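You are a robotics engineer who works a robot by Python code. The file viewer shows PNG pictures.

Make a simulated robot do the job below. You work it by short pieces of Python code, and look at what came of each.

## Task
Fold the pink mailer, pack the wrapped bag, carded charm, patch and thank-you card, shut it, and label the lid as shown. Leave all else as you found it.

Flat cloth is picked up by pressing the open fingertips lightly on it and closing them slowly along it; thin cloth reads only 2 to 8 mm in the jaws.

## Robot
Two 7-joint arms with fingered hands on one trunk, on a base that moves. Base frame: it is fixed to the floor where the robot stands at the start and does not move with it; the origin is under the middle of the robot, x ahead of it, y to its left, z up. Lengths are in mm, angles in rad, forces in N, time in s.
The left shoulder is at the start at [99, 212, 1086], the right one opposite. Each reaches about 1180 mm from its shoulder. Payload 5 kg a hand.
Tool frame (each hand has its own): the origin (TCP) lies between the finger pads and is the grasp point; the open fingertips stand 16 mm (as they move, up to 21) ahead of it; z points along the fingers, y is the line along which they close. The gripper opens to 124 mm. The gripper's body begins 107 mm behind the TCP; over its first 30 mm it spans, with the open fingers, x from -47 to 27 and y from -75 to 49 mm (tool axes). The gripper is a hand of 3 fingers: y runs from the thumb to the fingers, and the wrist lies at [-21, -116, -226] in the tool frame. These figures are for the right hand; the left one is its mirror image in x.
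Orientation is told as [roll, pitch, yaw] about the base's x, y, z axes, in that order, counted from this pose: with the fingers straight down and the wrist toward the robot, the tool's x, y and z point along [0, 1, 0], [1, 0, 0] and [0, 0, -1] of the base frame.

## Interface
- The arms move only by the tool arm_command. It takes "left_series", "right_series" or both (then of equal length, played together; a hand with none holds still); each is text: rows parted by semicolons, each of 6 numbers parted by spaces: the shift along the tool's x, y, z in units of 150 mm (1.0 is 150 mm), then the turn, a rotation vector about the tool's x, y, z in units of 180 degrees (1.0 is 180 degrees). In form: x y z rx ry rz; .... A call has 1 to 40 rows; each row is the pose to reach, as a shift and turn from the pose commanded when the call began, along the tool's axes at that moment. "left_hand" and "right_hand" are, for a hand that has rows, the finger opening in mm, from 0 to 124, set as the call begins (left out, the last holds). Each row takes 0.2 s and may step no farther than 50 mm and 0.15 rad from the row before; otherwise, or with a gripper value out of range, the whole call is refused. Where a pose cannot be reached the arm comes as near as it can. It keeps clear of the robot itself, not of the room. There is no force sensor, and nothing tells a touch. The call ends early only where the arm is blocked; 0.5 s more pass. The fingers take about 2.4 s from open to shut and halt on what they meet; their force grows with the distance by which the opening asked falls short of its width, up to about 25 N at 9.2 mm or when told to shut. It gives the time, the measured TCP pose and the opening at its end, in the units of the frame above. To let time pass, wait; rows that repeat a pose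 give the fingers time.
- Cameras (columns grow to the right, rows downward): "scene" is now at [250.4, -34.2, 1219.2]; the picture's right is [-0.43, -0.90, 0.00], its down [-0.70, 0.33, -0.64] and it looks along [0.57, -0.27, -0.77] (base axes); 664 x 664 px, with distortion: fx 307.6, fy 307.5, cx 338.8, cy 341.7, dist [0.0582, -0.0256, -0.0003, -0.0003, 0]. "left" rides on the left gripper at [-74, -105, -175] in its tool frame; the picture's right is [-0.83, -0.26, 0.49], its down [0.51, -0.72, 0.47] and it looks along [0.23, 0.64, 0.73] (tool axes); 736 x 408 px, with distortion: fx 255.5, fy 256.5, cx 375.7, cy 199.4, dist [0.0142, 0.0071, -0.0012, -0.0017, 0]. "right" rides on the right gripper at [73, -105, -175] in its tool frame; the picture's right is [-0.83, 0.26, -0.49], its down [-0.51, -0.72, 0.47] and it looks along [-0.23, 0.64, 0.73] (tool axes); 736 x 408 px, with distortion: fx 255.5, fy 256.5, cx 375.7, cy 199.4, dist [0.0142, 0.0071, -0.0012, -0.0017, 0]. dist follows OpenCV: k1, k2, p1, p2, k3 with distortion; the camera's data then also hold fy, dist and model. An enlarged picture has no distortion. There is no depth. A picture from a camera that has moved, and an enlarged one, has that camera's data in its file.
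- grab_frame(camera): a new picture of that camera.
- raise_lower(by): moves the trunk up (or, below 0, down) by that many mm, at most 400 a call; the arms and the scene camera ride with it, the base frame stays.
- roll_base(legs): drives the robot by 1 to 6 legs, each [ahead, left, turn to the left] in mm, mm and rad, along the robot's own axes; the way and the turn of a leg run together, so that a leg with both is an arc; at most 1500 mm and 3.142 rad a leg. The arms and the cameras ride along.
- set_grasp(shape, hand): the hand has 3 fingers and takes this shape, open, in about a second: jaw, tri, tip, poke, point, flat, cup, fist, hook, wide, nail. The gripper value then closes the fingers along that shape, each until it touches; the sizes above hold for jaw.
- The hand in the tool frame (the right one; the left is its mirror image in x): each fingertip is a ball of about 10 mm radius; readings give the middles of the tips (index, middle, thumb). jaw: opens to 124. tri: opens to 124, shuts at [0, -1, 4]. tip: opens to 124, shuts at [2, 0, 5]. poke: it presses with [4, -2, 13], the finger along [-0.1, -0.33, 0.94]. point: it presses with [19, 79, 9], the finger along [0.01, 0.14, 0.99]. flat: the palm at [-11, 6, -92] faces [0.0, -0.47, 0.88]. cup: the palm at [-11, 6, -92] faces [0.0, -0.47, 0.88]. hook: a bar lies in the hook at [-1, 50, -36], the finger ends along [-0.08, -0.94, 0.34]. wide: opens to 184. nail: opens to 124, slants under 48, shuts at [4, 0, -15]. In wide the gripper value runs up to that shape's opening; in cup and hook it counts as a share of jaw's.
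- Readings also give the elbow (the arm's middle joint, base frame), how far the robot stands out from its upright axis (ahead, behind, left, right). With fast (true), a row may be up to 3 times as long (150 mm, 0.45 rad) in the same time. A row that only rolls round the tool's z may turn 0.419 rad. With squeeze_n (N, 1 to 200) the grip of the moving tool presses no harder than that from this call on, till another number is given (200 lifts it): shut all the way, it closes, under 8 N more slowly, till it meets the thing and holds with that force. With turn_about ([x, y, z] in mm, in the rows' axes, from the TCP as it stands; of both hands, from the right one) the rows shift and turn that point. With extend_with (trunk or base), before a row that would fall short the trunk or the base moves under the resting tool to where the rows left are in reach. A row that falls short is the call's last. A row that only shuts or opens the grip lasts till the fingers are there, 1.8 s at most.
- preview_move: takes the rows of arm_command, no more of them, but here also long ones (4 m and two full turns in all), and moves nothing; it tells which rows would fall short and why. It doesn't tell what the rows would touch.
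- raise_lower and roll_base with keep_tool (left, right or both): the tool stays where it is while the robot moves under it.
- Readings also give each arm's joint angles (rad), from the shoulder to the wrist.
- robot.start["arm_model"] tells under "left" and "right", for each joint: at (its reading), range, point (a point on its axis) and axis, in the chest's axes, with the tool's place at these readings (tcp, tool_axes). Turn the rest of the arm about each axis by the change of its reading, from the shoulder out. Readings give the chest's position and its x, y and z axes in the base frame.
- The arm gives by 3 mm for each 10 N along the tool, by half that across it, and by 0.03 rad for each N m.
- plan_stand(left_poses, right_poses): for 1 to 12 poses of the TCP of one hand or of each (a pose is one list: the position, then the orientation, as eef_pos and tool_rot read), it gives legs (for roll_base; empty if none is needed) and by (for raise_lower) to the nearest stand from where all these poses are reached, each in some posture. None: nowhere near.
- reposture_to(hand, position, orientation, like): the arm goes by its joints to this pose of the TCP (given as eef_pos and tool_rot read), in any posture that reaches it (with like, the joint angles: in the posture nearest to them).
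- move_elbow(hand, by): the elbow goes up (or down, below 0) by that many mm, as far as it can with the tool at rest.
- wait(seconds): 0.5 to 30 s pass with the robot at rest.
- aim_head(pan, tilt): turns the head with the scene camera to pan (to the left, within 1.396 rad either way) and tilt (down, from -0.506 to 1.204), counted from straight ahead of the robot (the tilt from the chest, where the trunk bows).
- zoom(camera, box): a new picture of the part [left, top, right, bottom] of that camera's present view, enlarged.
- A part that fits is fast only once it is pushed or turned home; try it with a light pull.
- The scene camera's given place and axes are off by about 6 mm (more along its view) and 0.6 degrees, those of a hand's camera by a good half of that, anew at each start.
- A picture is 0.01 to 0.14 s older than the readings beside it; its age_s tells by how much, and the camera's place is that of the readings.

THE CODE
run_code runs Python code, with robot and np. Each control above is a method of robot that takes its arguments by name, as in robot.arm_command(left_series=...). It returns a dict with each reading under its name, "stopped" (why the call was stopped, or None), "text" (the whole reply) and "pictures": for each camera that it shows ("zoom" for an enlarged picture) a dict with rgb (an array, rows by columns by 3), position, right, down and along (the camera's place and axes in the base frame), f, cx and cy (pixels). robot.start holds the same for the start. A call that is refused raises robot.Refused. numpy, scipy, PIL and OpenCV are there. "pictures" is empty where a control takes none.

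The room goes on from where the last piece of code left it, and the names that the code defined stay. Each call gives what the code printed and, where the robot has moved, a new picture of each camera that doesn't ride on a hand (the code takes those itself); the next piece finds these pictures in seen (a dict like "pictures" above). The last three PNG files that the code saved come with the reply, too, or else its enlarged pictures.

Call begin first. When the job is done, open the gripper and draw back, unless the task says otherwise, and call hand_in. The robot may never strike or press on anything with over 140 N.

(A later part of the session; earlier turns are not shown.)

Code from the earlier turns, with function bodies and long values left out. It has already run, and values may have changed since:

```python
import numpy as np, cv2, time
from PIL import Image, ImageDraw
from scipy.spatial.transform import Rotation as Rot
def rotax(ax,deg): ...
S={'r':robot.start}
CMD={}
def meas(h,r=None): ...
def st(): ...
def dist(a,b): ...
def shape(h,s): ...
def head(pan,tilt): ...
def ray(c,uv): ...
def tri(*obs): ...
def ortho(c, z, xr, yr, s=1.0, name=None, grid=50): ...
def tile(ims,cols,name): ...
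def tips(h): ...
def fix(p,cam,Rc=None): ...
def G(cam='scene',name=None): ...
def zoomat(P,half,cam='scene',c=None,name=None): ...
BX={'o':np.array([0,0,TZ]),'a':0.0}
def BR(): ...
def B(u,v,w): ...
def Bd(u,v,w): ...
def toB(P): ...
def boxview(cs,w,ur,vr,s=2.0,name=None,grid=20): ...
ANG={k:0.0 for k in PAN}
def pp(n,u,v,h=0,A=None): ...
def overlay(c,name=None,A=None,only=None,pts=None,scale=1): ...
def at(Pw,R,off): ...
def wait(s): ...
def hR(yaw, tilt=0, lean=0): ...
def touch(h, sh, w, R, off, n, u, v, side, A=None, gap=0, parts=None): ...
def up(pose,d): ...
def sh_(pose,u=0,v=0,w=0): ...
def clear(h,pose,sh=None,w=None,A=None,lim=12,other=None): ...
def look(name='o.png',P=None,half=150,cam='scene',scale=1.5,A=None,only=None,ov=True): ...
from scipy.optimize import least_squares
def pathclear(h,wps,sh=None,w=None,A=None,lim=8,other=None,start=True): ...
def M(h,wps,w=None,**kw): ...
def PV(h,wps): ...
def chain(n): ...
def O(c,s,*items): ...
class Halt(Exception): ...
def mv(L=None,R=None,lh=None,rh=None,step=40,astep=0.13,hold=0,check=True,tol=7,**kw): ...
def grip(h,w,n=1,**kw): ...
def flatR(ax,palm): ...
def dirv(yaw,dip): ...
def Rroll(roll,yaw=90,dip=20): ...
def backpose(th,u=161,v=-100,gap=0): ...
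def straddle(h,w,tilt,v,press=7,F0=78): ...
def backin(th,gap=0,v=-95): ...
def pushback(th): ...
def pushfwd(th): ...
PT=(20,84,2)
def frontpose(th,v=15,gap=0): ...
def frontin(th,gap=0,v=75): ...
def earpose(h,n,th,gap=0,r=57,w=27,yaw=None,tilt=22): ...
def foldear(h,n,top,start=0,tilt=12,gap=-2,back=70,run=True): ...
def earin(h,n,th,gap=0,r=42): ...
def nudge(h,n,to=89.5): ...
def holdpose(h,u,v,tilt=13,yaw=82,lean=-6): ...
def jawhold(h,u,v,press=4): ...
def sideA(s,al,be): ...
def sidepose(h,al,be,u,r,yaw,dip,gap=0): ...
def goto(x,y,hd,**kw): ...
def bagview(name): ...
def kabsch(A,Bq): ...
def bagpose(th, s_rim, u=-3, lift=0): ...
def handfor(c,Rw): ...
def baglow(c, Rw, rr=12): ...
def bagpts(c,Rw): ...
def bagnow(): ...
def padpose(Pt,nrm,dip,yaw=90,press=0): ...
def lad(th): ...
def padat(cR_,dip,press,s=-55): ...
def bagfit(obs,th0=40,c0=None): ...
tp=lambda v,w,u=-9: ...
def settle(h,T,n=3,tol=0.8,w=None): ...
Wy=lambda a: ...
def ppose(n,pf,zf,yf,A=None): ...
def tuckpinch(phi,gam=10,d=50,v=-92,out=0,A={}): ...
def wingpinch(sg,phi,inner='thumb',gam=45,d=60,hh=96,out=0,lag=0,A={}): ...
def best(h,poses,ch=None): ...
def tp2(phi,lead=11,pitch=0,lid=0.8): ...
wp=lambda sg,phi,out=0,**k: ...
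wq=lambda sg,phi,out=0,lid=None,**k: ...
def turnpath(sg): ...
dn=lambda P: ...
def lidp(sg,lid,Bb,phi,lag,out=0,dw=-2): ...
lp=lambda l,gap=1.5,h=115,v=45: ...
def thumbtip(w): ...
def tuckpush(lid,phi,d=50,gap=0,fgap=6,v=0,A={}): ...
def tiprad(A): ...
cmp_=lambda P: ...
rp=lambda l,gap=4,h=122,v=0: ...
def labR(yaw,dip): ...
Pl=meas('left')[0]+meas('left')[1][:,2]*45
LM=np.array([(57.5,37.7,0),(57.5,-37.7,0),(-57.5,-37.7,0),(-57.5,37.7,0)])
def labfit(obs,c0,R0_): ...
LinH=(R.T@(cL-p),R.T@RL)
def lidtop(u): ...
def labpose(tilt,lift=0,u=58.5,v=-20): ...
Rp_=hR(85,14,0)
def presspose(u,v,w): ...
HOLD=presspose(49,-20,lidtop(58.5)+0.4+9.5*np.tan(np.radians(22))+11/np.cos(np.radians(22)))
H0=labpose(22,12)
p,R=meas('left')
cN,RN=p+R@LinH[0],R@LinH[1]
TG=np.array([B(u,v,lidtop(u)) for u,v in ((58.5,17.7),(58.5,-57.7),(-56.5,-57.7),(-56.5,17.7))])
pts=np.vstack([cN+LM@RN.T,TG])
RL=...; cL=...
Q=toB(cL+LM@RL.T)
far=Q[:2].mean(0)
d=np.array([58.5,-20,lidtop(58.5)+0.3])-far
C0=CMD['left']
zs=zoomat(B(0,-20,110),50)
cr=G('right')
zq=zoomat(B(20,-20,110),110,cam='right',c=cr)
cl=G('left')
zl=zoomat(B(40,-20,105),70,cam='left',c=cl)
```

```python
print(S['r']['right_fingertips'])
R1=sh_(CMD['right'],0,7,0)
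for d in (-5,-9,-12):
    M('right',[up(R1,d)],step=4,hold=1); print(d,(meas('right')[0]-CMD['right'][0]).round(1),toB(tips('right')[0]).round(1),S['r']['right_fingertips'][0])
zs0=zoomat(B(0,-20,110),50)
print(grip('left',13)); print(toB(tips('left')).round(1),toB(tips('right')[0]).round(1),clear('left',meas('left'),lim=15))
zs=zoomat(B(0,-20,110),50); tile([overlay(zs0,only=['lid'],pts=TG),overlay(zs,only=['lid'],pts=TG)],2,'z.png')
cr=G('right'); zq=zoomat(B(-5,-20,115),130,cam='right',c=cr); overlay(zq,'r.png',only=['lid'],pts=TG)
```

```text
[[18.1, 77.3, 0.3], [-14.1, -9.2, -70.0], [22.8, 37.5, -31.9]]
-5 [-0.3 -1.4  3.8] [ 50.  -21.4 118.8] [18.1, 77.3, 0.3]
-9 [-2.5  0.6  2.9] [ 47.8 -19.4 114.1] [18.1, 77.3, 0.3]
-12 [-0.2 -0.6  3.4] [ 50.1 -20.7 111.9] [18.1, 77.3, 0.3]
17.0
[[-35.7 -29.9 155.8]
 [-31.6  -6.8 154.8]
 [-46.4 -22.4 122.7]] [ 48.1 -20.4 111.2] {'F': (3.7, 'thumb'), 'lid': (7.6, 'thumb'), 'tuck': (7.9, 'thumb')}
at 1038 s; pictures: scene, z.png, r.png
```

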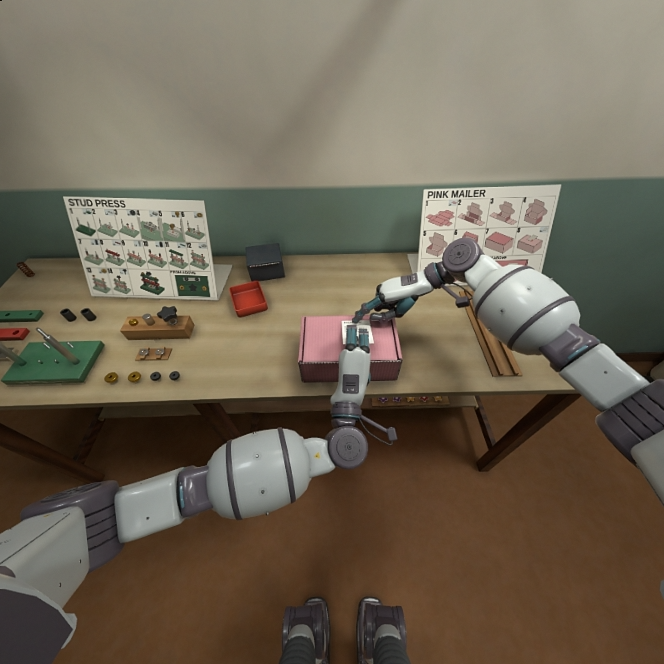

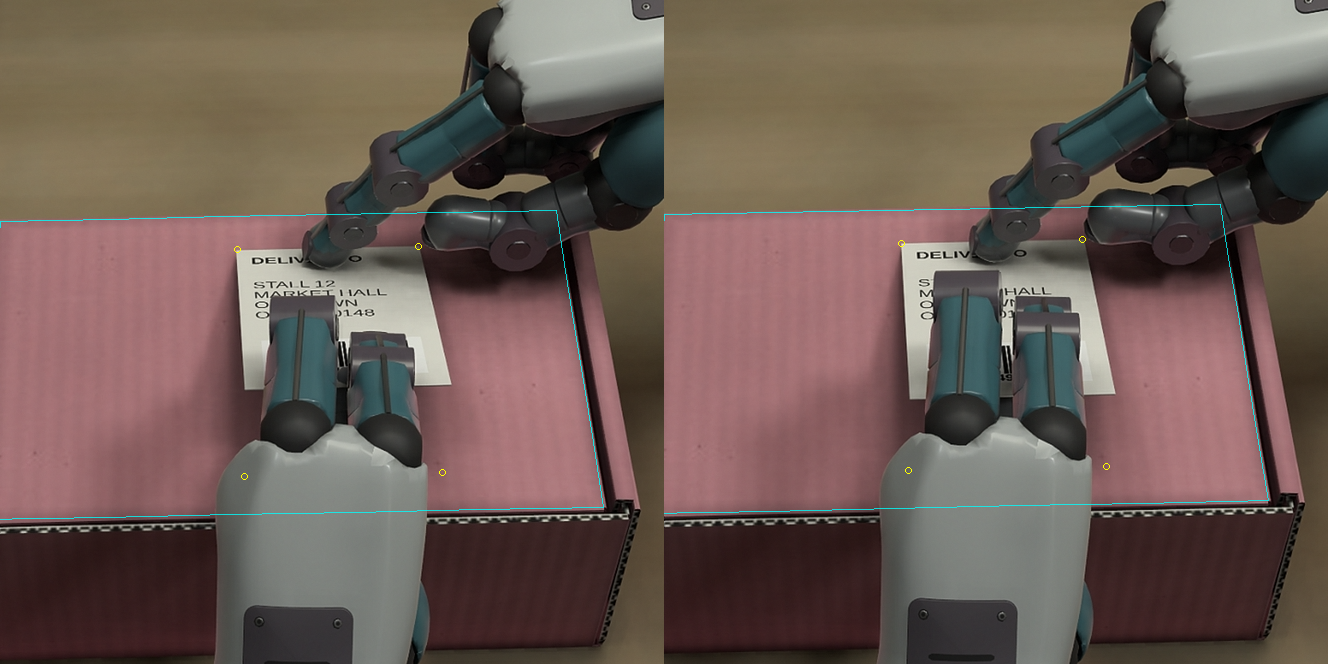

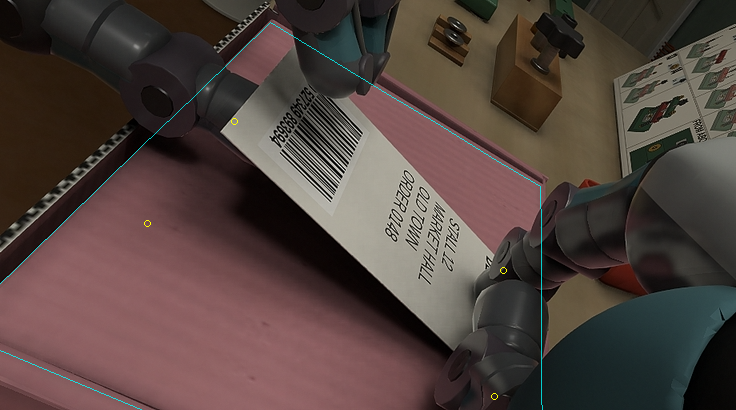

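```python
L0=CMD['left']; R2=CMD['right']
mv(L=[sh_(L0,-8,0,1),sh_(L0,-16,0,1),sh_(L0,-24,0,1.5),sh_(L0,-34,0,2)],R=[up(R2,-1),up(R2,-2),up(R2,-3),up(R2,-3.5)],step=3,hold=1)
print(toB(tips('right')[0]).round(1),(meas('right')[0]-CMD['right'][0]).round(1))
M('left',[sh_(L0,-60,0,25),sh_(L0,-70,120,90)])
zs=zoomat(B(0,-20,100),50); overlay(zs,'z.png',only=['lid'],pts=TG,scale=1.5)
cr=G('right'); zq=zoomat(B(-5,-20,105),130,cam='right',c=cr); overlay(zq,'r.png',only=['lid'],pts=TG)
```

```text
[ 48.  -21.7 108.9] [-1.1 -1.4  3.7]
at 1043 s; pictures: scene, z.png, r.png
```

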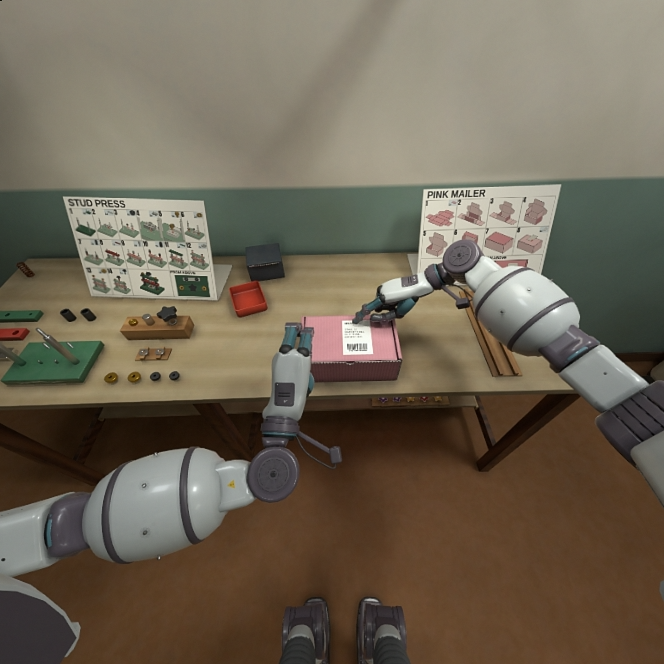

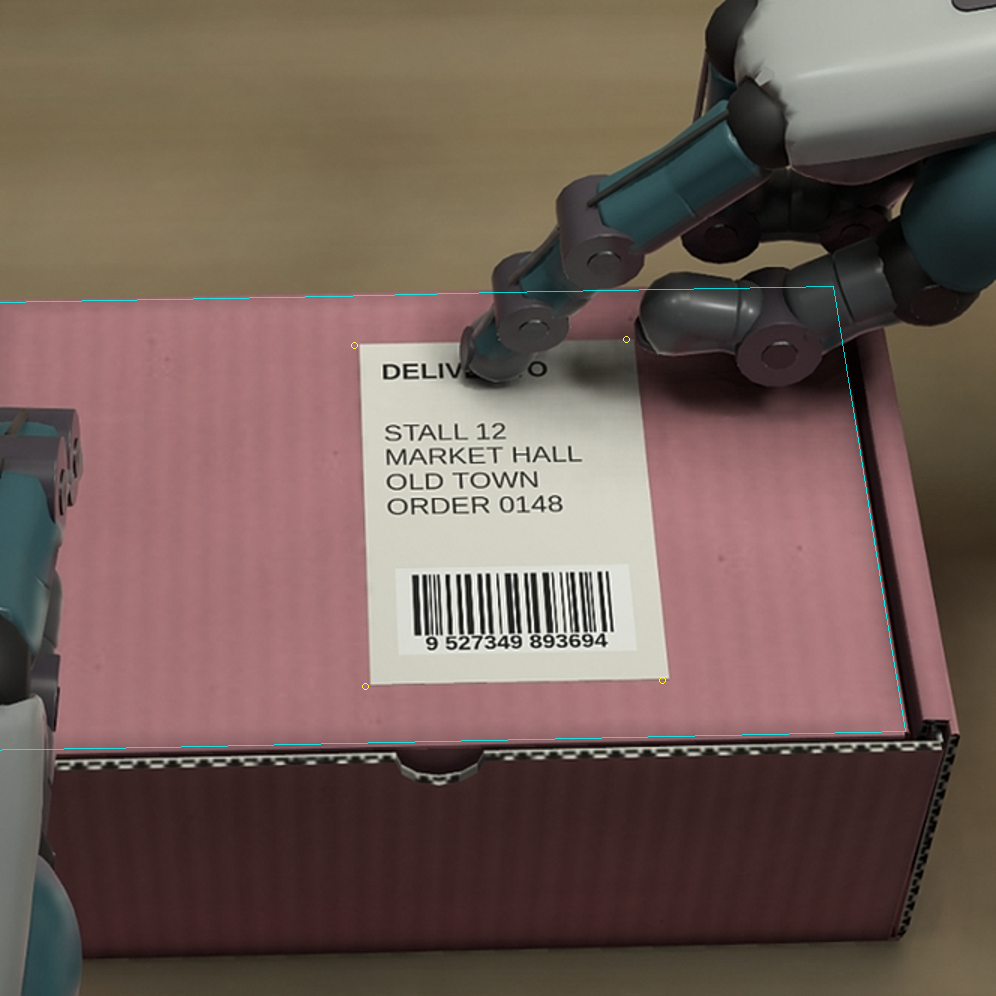

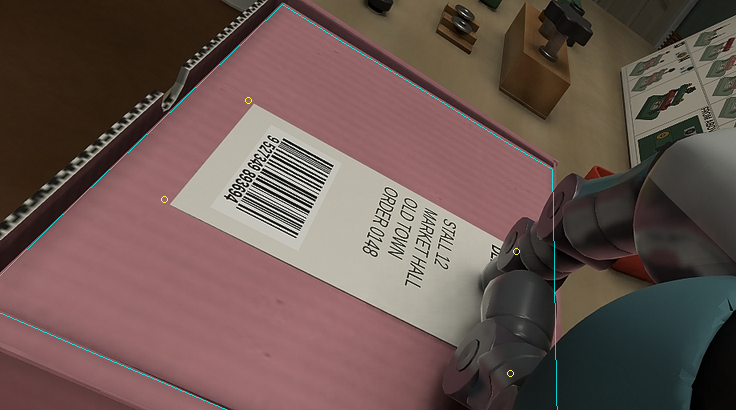

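```python
M('left',[(B(-60,270,200),hR(-60,0))],60)
def rd(tag):
    p,R=meas('right'); rv=Rot.from_matrix(CMD['right'][1].T@R).as_rotvec()
    print(tag,'tip',toB(tips('right')[0]).round(1),'err',(p-CMD['right'][0]).round(1),'rot',np.degrees(rv).round(2),S['r']['right_fingertips'][0])
PT2=np.array([18.1,77.3,0.3])
pr=lambda u,v,w: at(B(u,v,w),Rp_,PT2)
rd('now'); print(toB(CMD['right'][0]+CMD['right'][1]@PT2).round(1))
for w in (103,100,97):
    M('right',[pr(49,-20,w)],step=3,hold=2); rd(w)
cl=G('left'); a=zoomat(B(-50,115,100),50,cam='left',c=cl)
M('right',[pr(49,-20,118)],step=8); rd('up')
M('right',[pr(2,-20,116)]); M('right',[pr(2,-20,107)],step=4); rd('c0')
for w in (103,100,97):
    M('right',[pr(2,-20,w)],step=3,hold=2); rd(w)
cl=G('left'); b=zoomat(B(-50,115,100),50,cam='left',c=cl); tile([a['rgb'],b['rgb']],1,'r.png')
zs=zoomat(B(0,-20,100),55); overlay(zs,'z.png',only=['lid'],pts=TG,scale=1.5)
```

```text
now tip [ 48.6 -20.9 109.2] err [-1.3 -1.2  3.3] rot [-0.32  0.36 -0.05] [18.4, 77.9, -0.4]
[ 50.3 -20.1 104.5]
103 tip [ 47.9 -20.1 108.7] err [-0.9 -0.4  4.3] rot [-0.38  0.21  0.06] [18.4, 77.9, -0.4]
100 tip [ 48.7 -20.7 108.5] err [-0.1 -0.9  6.6] rot [-0.78  0.2   0.11] [18.4, 77.9, -0.4]
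!! off right [-0.4 -1.9  7.3] 1.1
97 tip [ 48.3 -21.6 107.3] err [-0.4 -1.9  7.3] rot [-1.13  0.2   0.11] [18.5, 78.3, -0.9]
up tip [ 46.  -20.8 120.7] err [-1.7 -0.2  2.7] rot [ 0.08 -0.06  0.  ] [19.3, 76.6, 0.0]
c0 tip [  1.3 -21.4 110.4] err [ 0.7 -0.7  3.4] rot [ 0.13  0.07 -0.05] [19.3, 76.6, 0.0]
103 tip [  0.8 -22.3 105.9] err [-0.  -1.7  2.9] rot [0.13 0.04 0.06] [19.3, 76.6, 0.0]
100 tip [  1.6 -21.2 104.8] err [-0.  -1.1  2.6] rot [-0.21  0.1   0.06] [18.5, 77.7, -1.5]
97 tip [  0.8 -19.6 103.1] err [-1.4 -0.7  5.3] rot [-0.5   0.21  0.06] [18.0, 78.6, 0.6]
at 1053 s; pictures: scene, r.png, z.png
```

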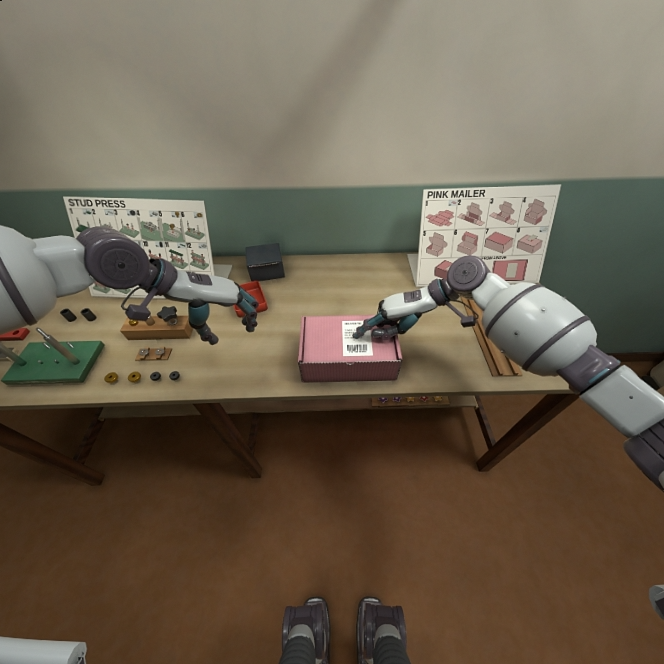

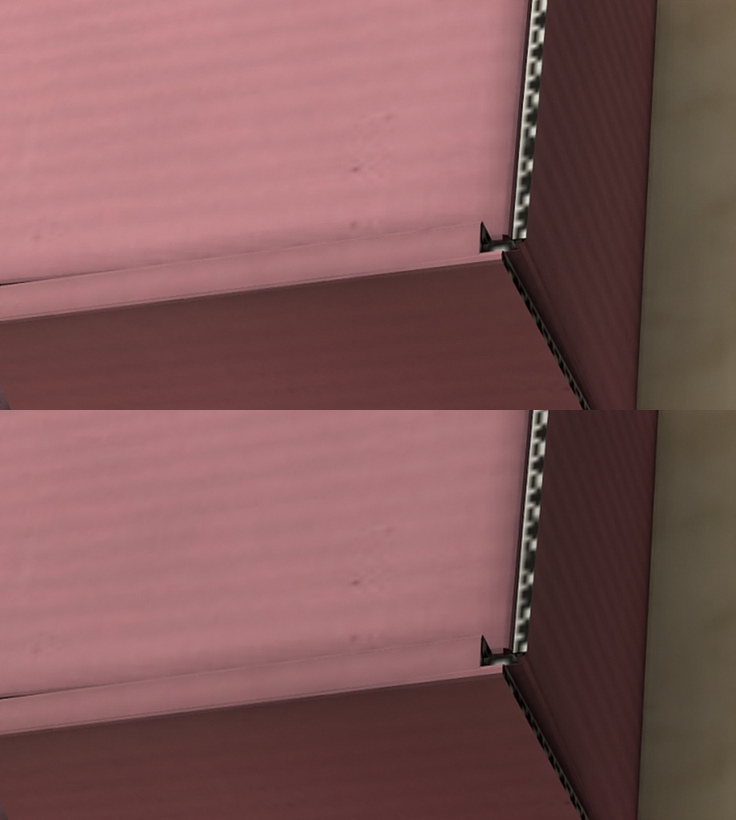

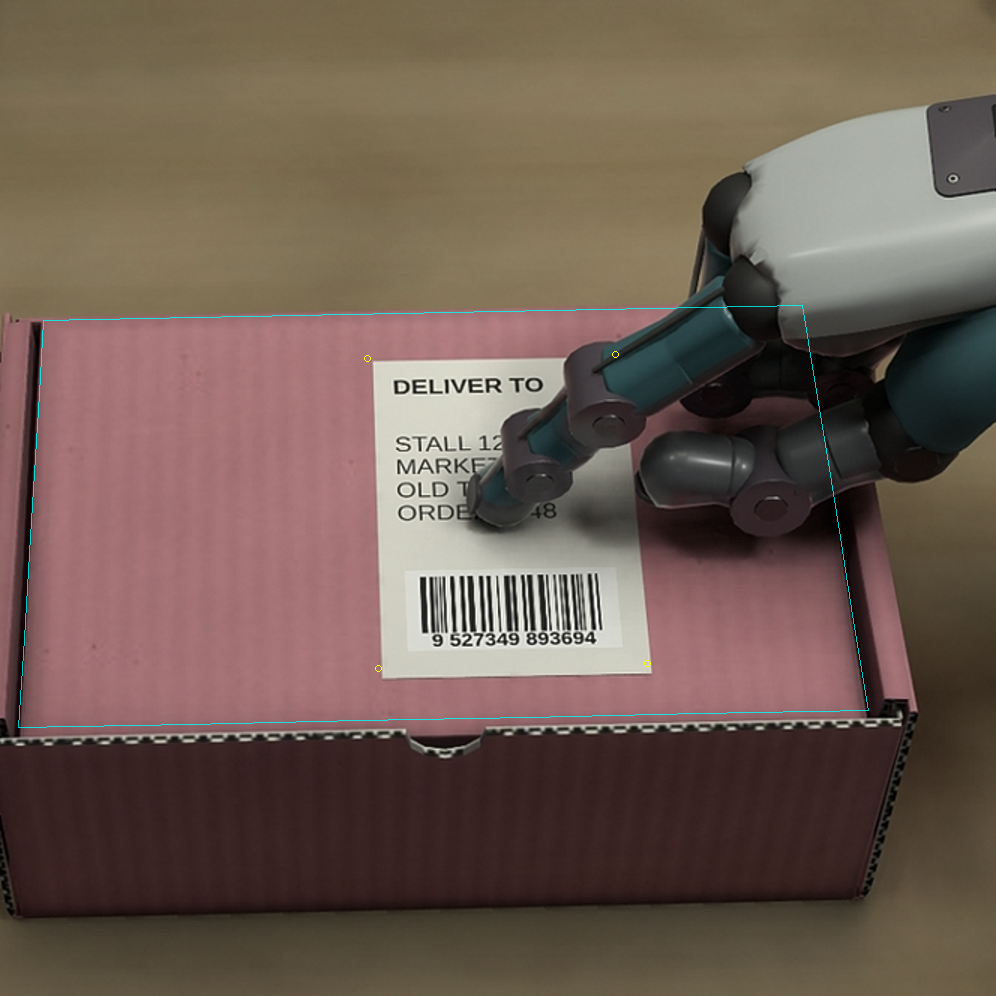

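```python
def press(u,v,extra=8):
    s=108.5-(49-u)*0.085
    M('right',[pr(u,v,s+9)],step=25); M('right',[pr(u,v,s-3)],step=5); M('right',[pr(u,v,s-3-extra)],step=3,hold=3,tol=20); rd((u,v)); M('right',[pr(u,v,s+9)],step=8)
M('right',[pr(2,-20,92)],step=3,hold=3,tol=20); rd('centre'); M('right',[pr(2,-20,116)],step=8)
for u,v in ((-42,-20),(-42,3),(-42,-45),(2,-45),(2,3),(46,3),(46,-45)):
    press(u,v)
M('right',[sh_(CMD['right'],0,-20,30),(B(-20,-250,190),hR(75,0))]); wait(1.5)
zb=look('o.png',B(0,0,90),62,only=['lid'])
cr=G('right'); zq=zoomat(B(0,0,90),150,cam='right',c=cr); overlay(zq,'r.png',scale=1.5,only=['lid'])
```

```text
centre tip [  1.5 -20.1 102.7] err [-0.  -1.1  8.3] rot [-1.41  0.14  0.11] [18.8, 78.8, 0.2]
(-42, -20) tip [-42.1 -20.   98.8] err [ 0.3 -0.5  6.7] rot [-1.3   0.33  0.06] [18.6, 78.3, 0.1]
(-42, 3) tip [-43.8   1.9  99.8] err [-0.8 -1.8  8. ] rot [-1.3   0.27  0.06] [19.2, 78.4, 0.4]
(-42, -45) tip [-42.9 -45.1 102.1] err [-0.1 -0.8  8.7] rot [-1.07  0.27  0.06] [19.1, 78.8, -1.5]
(2, -45) tip [  1.1 -44.1 103.5] err [-0.3 -0.1  6.9] rot [-1.01  0.17  0.  ] [18.8, 79.0, -1.0]
(2, 3) tip [  1.9   2.1 104.4] err [ 0.5 -2.   7.4] rot [-0.84  0.17  0.  ] [18.8, 79.2, -1.6]
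(46, 3) tip [ 44.3   2.3 107. ] err [-0.1 -2.   6.3] rot [-1.18  0.3  -0.05] [19.7, 79.3, -1.1]
(46, -45) tip [ 46.3 -44.7 107. ] err [ 0.8 -0.5  7.7] rot [-0.95  0.24 -0.05] [18.6, 78.5, -0.2]
at 1089 s; pictures: scene, o.png, r.png
```

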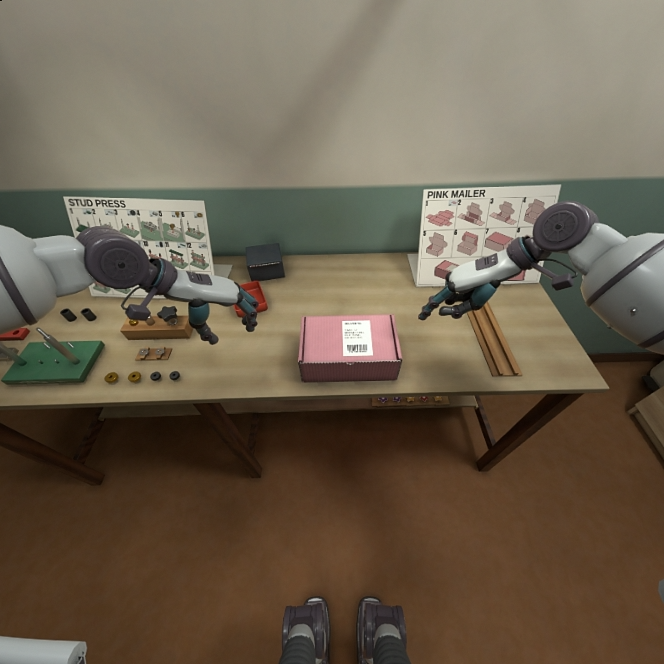

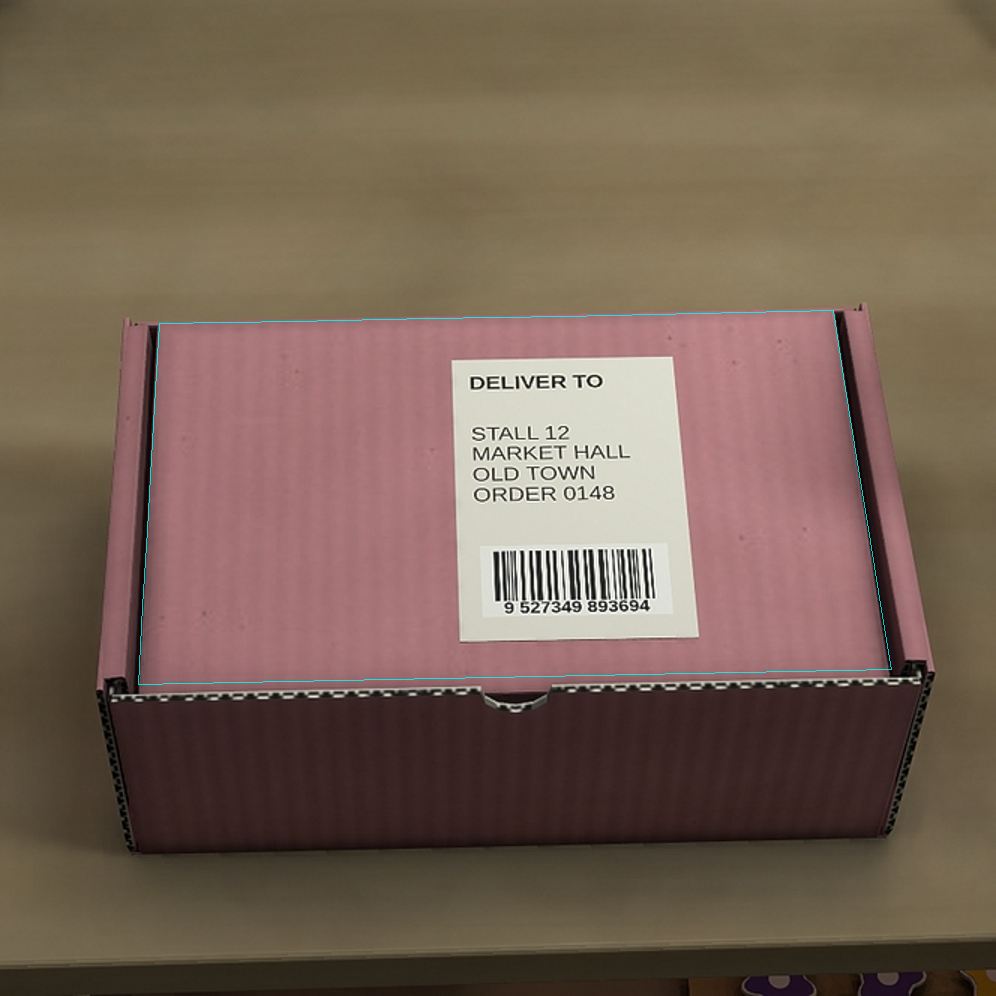

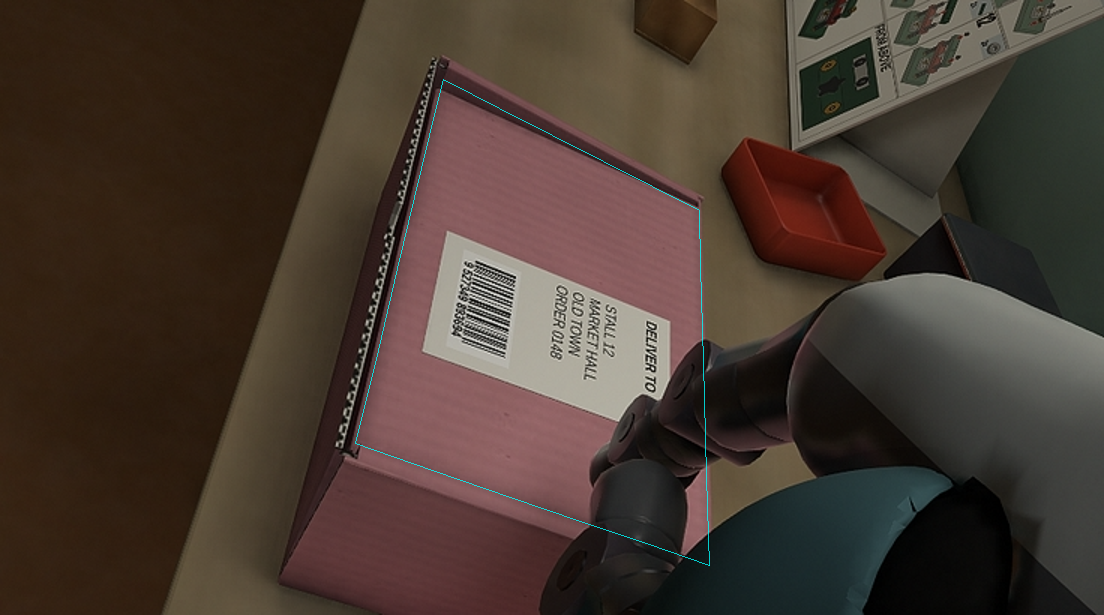

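```python
for a,b in (((452,360),(669,321)),((460,642),(447,231)),((699,637),(422,352))):
    f=lambda q:((q[0]+0.5)/1.5-0.5,(q[1]+0.5)/1.5-0.5)
    P,e=tri((zb,f(a)),(zq,f(b))); print(toB(P).round(1),e)
ANG['lid']=93.7
BL2=touch('left','jaw',60,hR(-85,10),(0,0,4),'oL',0,128.5+55,-1,gap=0)
print(toB(BL2[0]).round(),clear('left',BL2,'jaw',60,lim=10),pathclear('left',[sh_(BL2,0,15,90),sh_(BL2,0,15,0)],lim=8))
M('left',[sh_(BL2,0,15,90),sh_(BL2,0,15,0)]); M('left',[sh_(BL2,0,-2,0)],step=5)
M('right',[pr(2,-30,150),pr(2,-30,114)]); M('right',[pr(2,-30,97)],step=4,hold=1,tol=20); rd('on')
c1=zoomat(B(0,-20,95),45)
M('right',[pr(2,-18,97)],step=2,hold=1,tol=20); rd('dragged')
c2=zoomat(B(0,-20,95),45)
M('right',[pr(2,-18,120)],step=6); M('right',[(B(-20,-250,190),hR(75,0))])
zb2=look(None,B(0,0,90),62,ov=False)
tile([boxview(c,95,(-95,95),(-140,140),s=2.5) for c in (zb,zb2)],1,'z.png'); tile([c1['rgb'],c2['rgb']],2,'r.png')
```

```text
[57.6 16.4 98.8] [0.1, 0.1]
[-55.3  16.9  90.2] [0.3, 0.3]
[-55.5 -59.1  90.4] [0.2, 0.2]
[ -0. 191.  60.] {'eFL': (8.1, 'index'), 'eBL': (3.0, 'middle'), 'oL': (0.0, 'middle'), 'sL': (0.1, 'middle'), 'iL': (6.2, 'middle')} {}
on tip [  0.3 -31.4 105.1] err [-0.3 -2.2  5.5] rot [-0.44 -0.12  0.  ] [19.5, 78.6, -1.5]
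dragged tip [  1.5 -20.3 103. ] err [-0.  -0.8  5.4] rot [-0.78 -0.    0.  ] [18.5, 76.0, 0.4]
at 1100 s; pictures: scene, z.png, r.png
```

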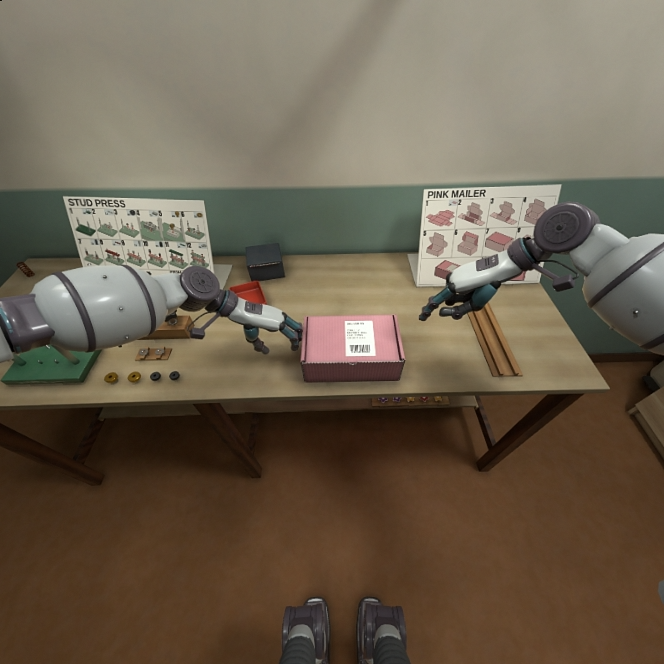

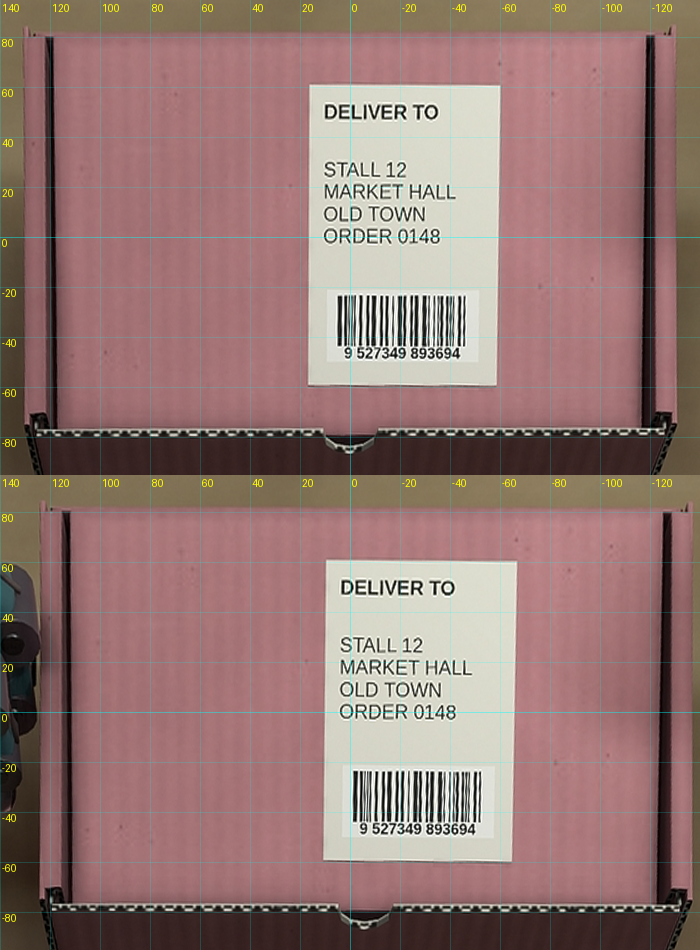

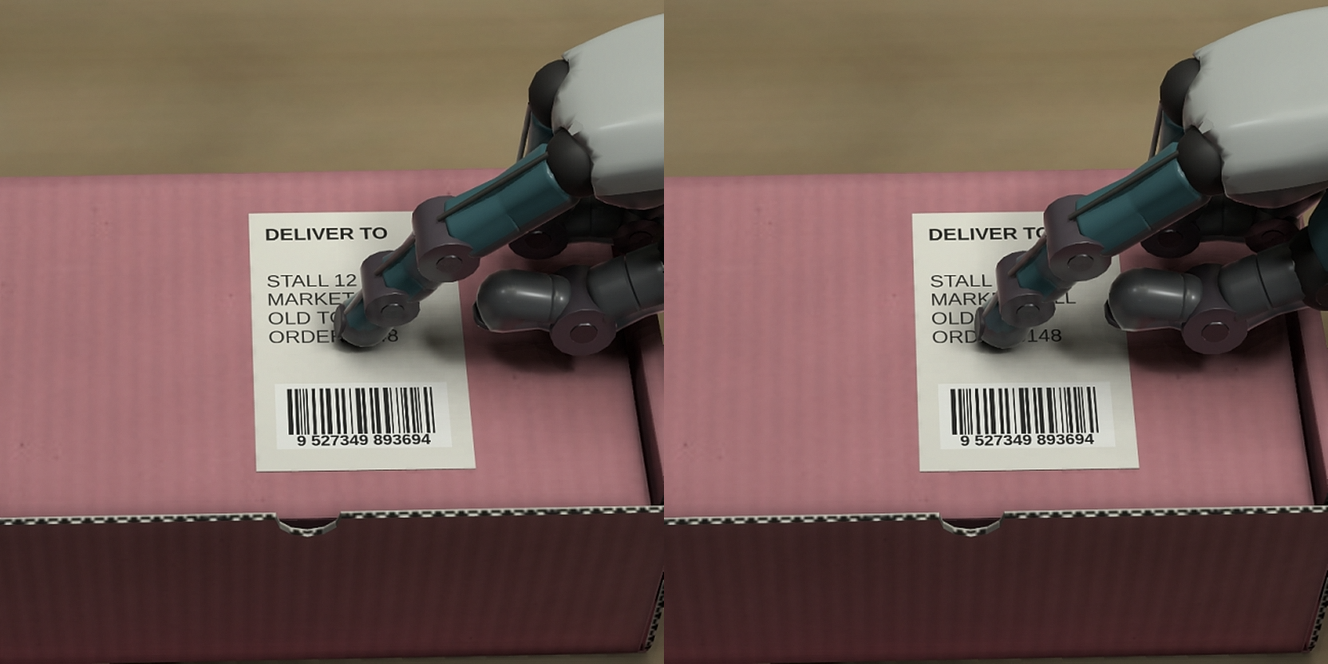

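```python
BX['o']=BX['o']+Bd(0,-6.3,0)
M('left',[sh_(CMD['left'],0,20,0),sh_(CMD['left'],-20,70,130)])
shape('right','poke'); print(S['r']['right_fingertips'])
PK=np.array(S['r']['right_fingertips'][0]); Rk=hR(80,6,0)
pk=lambda u,v,w: at(B(u,v,w),Rk,PK)
surf=lambda u: 98.8-(57.6-u)*0.075
print(clear('right',pk(0,-21,surf(0)+12),'poke',124,lim=25))
def firm(u,v):
    s=surf(u)+13
    M('right',[pk(u,v,s+14)],step=30); M('right',[pk(u,v,s-4)],step=5)
    for d in (7,9.5,12,14,16):
        M('right',[pk(u,v,s-d)],step=3,hold=1,tol=30)
        a=np.degrees(dist(meas('right'),CMD['right'])[1])
        if a>1.7: break
    M('right',[CMD['right']],hold=3,tol=30); rd((u,v,d)); M('right',[pk(u,v,s+14)],step=8)
M('right',[pk(0,-21,170)]); firm(1,-21)
zs=zoomat(B(0,-20,100),55,name='z.png')
```

```text
[[4.4, -3.6, 1.9], [-13.4, -3.7, -54.3], [21.3, 5.4, -43.7]]
{'lid': (0.5, 'index')}
(1, -21, 16) tip [  1.1 -16.6 105.4] err [-0.3  0.8 16. ] rot [-0.53 -0.16 -0.07] [4.7, -0.3, 4.4]
at 1114 s; pictures: scene, z.png
```

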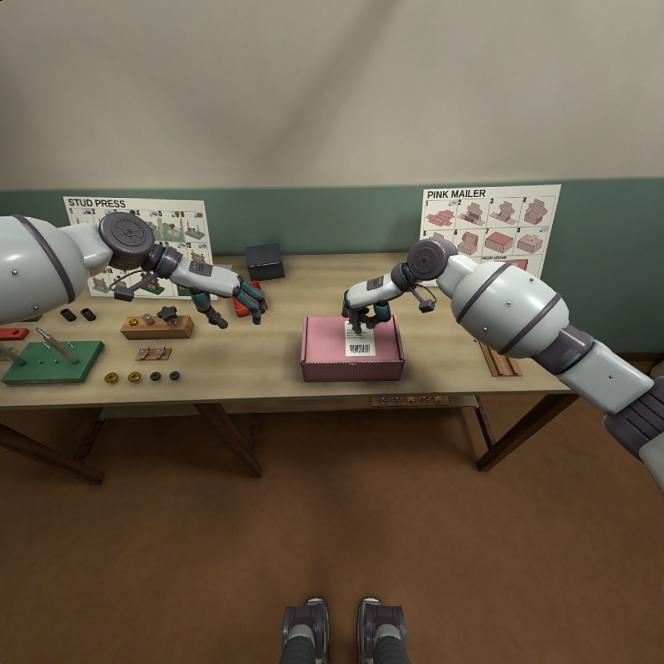

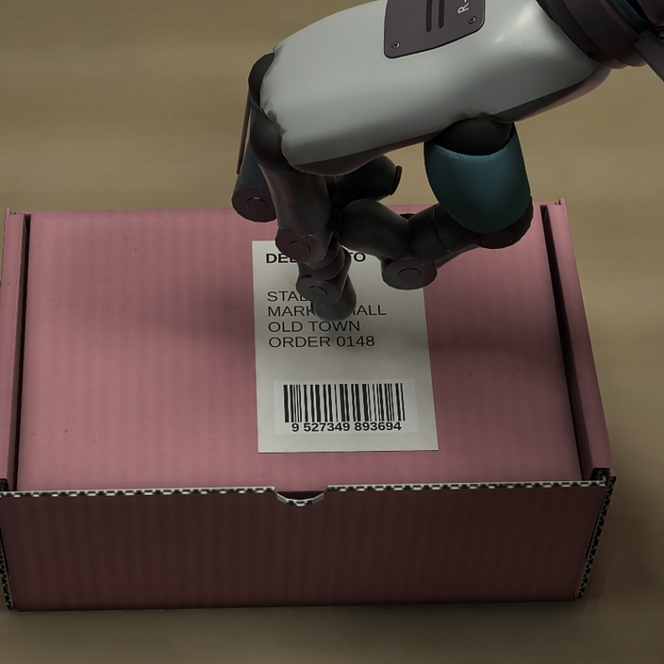

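```python
M('right',[up(CMD['right'],50),(B(-20,-260,190),hR(75,0))]); shape('right','jaw')
M('left',[(B(-20,260,190),hR(-75,0))],124); wait(3)
zb3=look(None,B(0,0,80),62,ov=False); Image.fromarray(zb3['rgb']).resize((996,996),Image.BICUBIC).save('z.png')
cr=G('right'); zq=zoomat(B(0,-30,70),150,cam='right',c=cr); cl=G('left'); zl=zoomat(B(0,30,70),150,cam='left',c=cl)
tile([overlay(zq,only=['lid','F']),overlay(zl,only=['lid','F'])],1,'r.png')
tile([boxview(c,95,(-95,95),(-140,140),s=2.5) for c in (zb2,zb3)],1,'b.png')
```

```text
at 1122 s; pictures: scene, z.png, r.png, b.png
```

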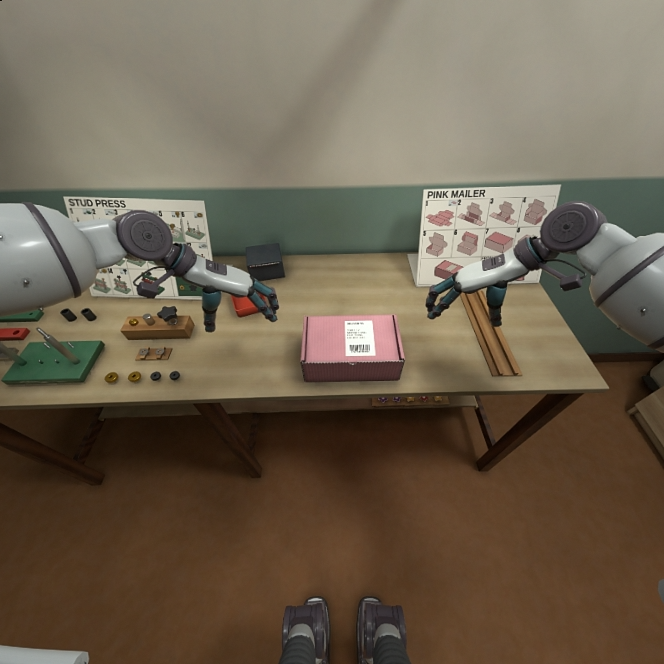

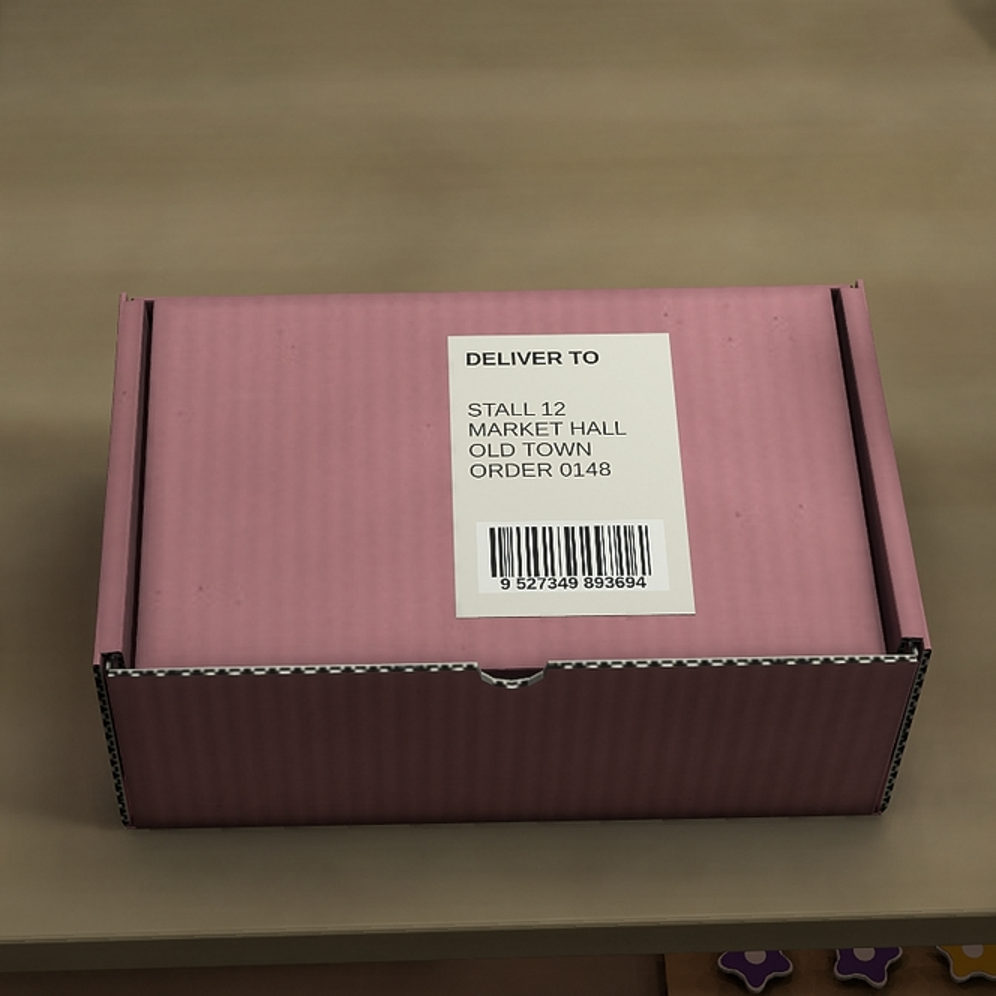

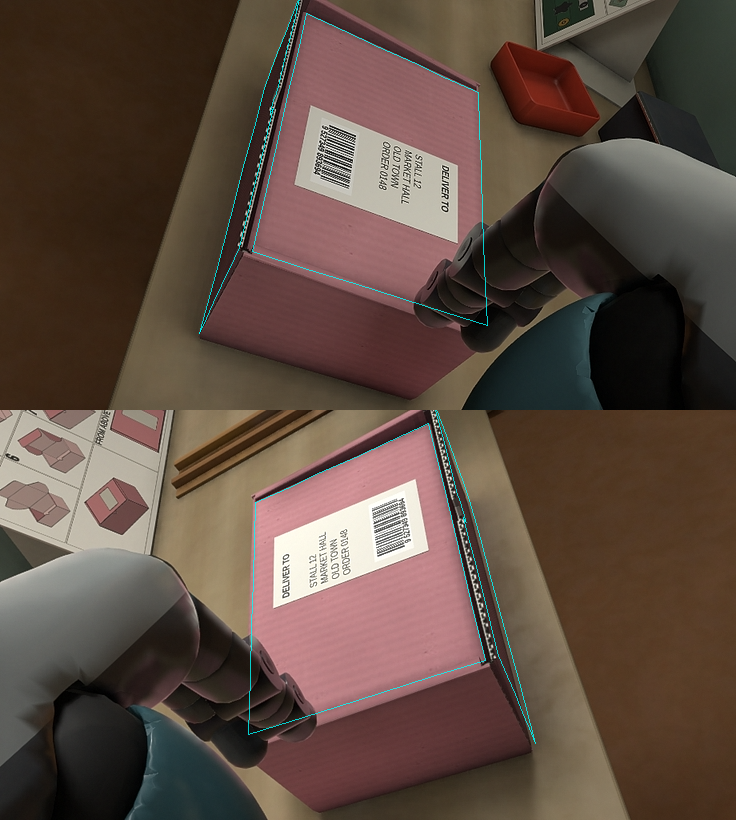

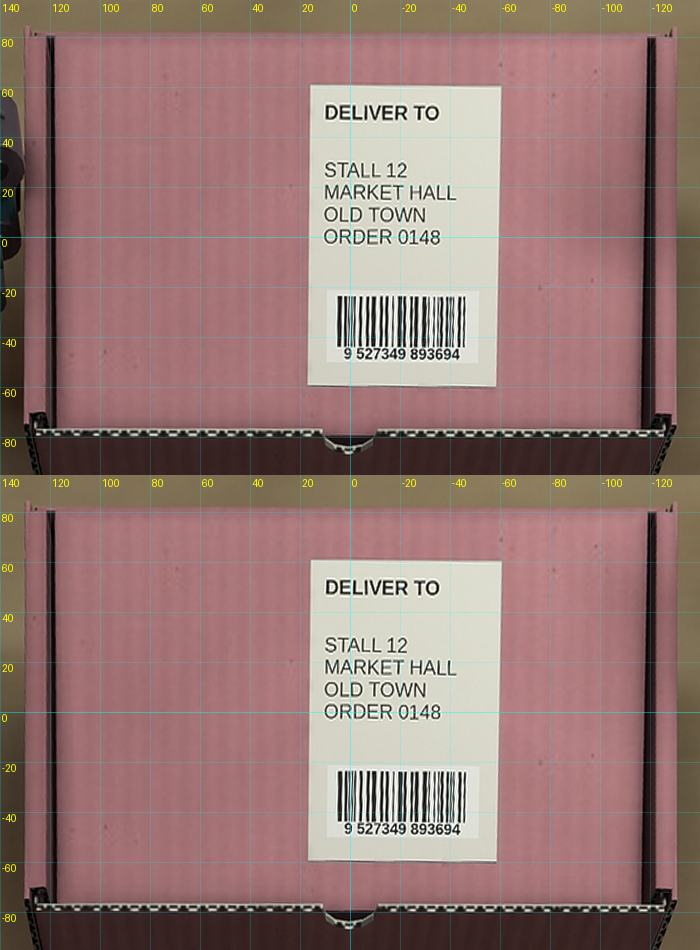

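```python
mv(L=[(np.array([330,400,1090.]),hR(-45,0))],R=[(np.array([330,-430,1090.]),hR(45,0))],lh=124,rh=124)
wait(15); st()
zb4=look(None,B(0,0,80),62,ov=False)
head(0,0.75); c=G('scene','s.png')
s0=fix(robot.start['pictures']['scene'],'scene')
a=ortho(s0,812,(400,1080),(-750,750),s=0.8); b=ortho(c,812,(400,1080),(-750,750),s=0.8); tile([a,b],1,'cmp.png')
tile([boxview(k,95,(-95,95),(-140,140),s=2.0) for k in (zb3,zb4)],2,'b.png')
```

```text
left p [ 328.   400.3 1094.1] z [-0.  0. -1.] y [ 0.72 -0.7  -0.  ] w 116.5 jaw err [-2.   0.3  4.1] 0.4 elb [-143.  671. 1368.] q [ 1.69  1.82 -1.66  2.3   1.71 -0.85 -0.37]
right p [ 329.9 -427.2 1096.1] z [-0. -0. -1.] y [ 0.7   0.71 -0.  ] w 118.6 jaw err [-0.1  2.8  6.1] 0.3 elb [-106. -689. 1498.] q [ 0.65  1.91 -0.8   2.29  1.94 -0.56 -0.52]
clock 1141.8 base [-77.4, -10.8, -0.008] trunk [-553.0, 10.0]
at 1143 s; pictures: scene, s.png, cmp.png, b.png
```

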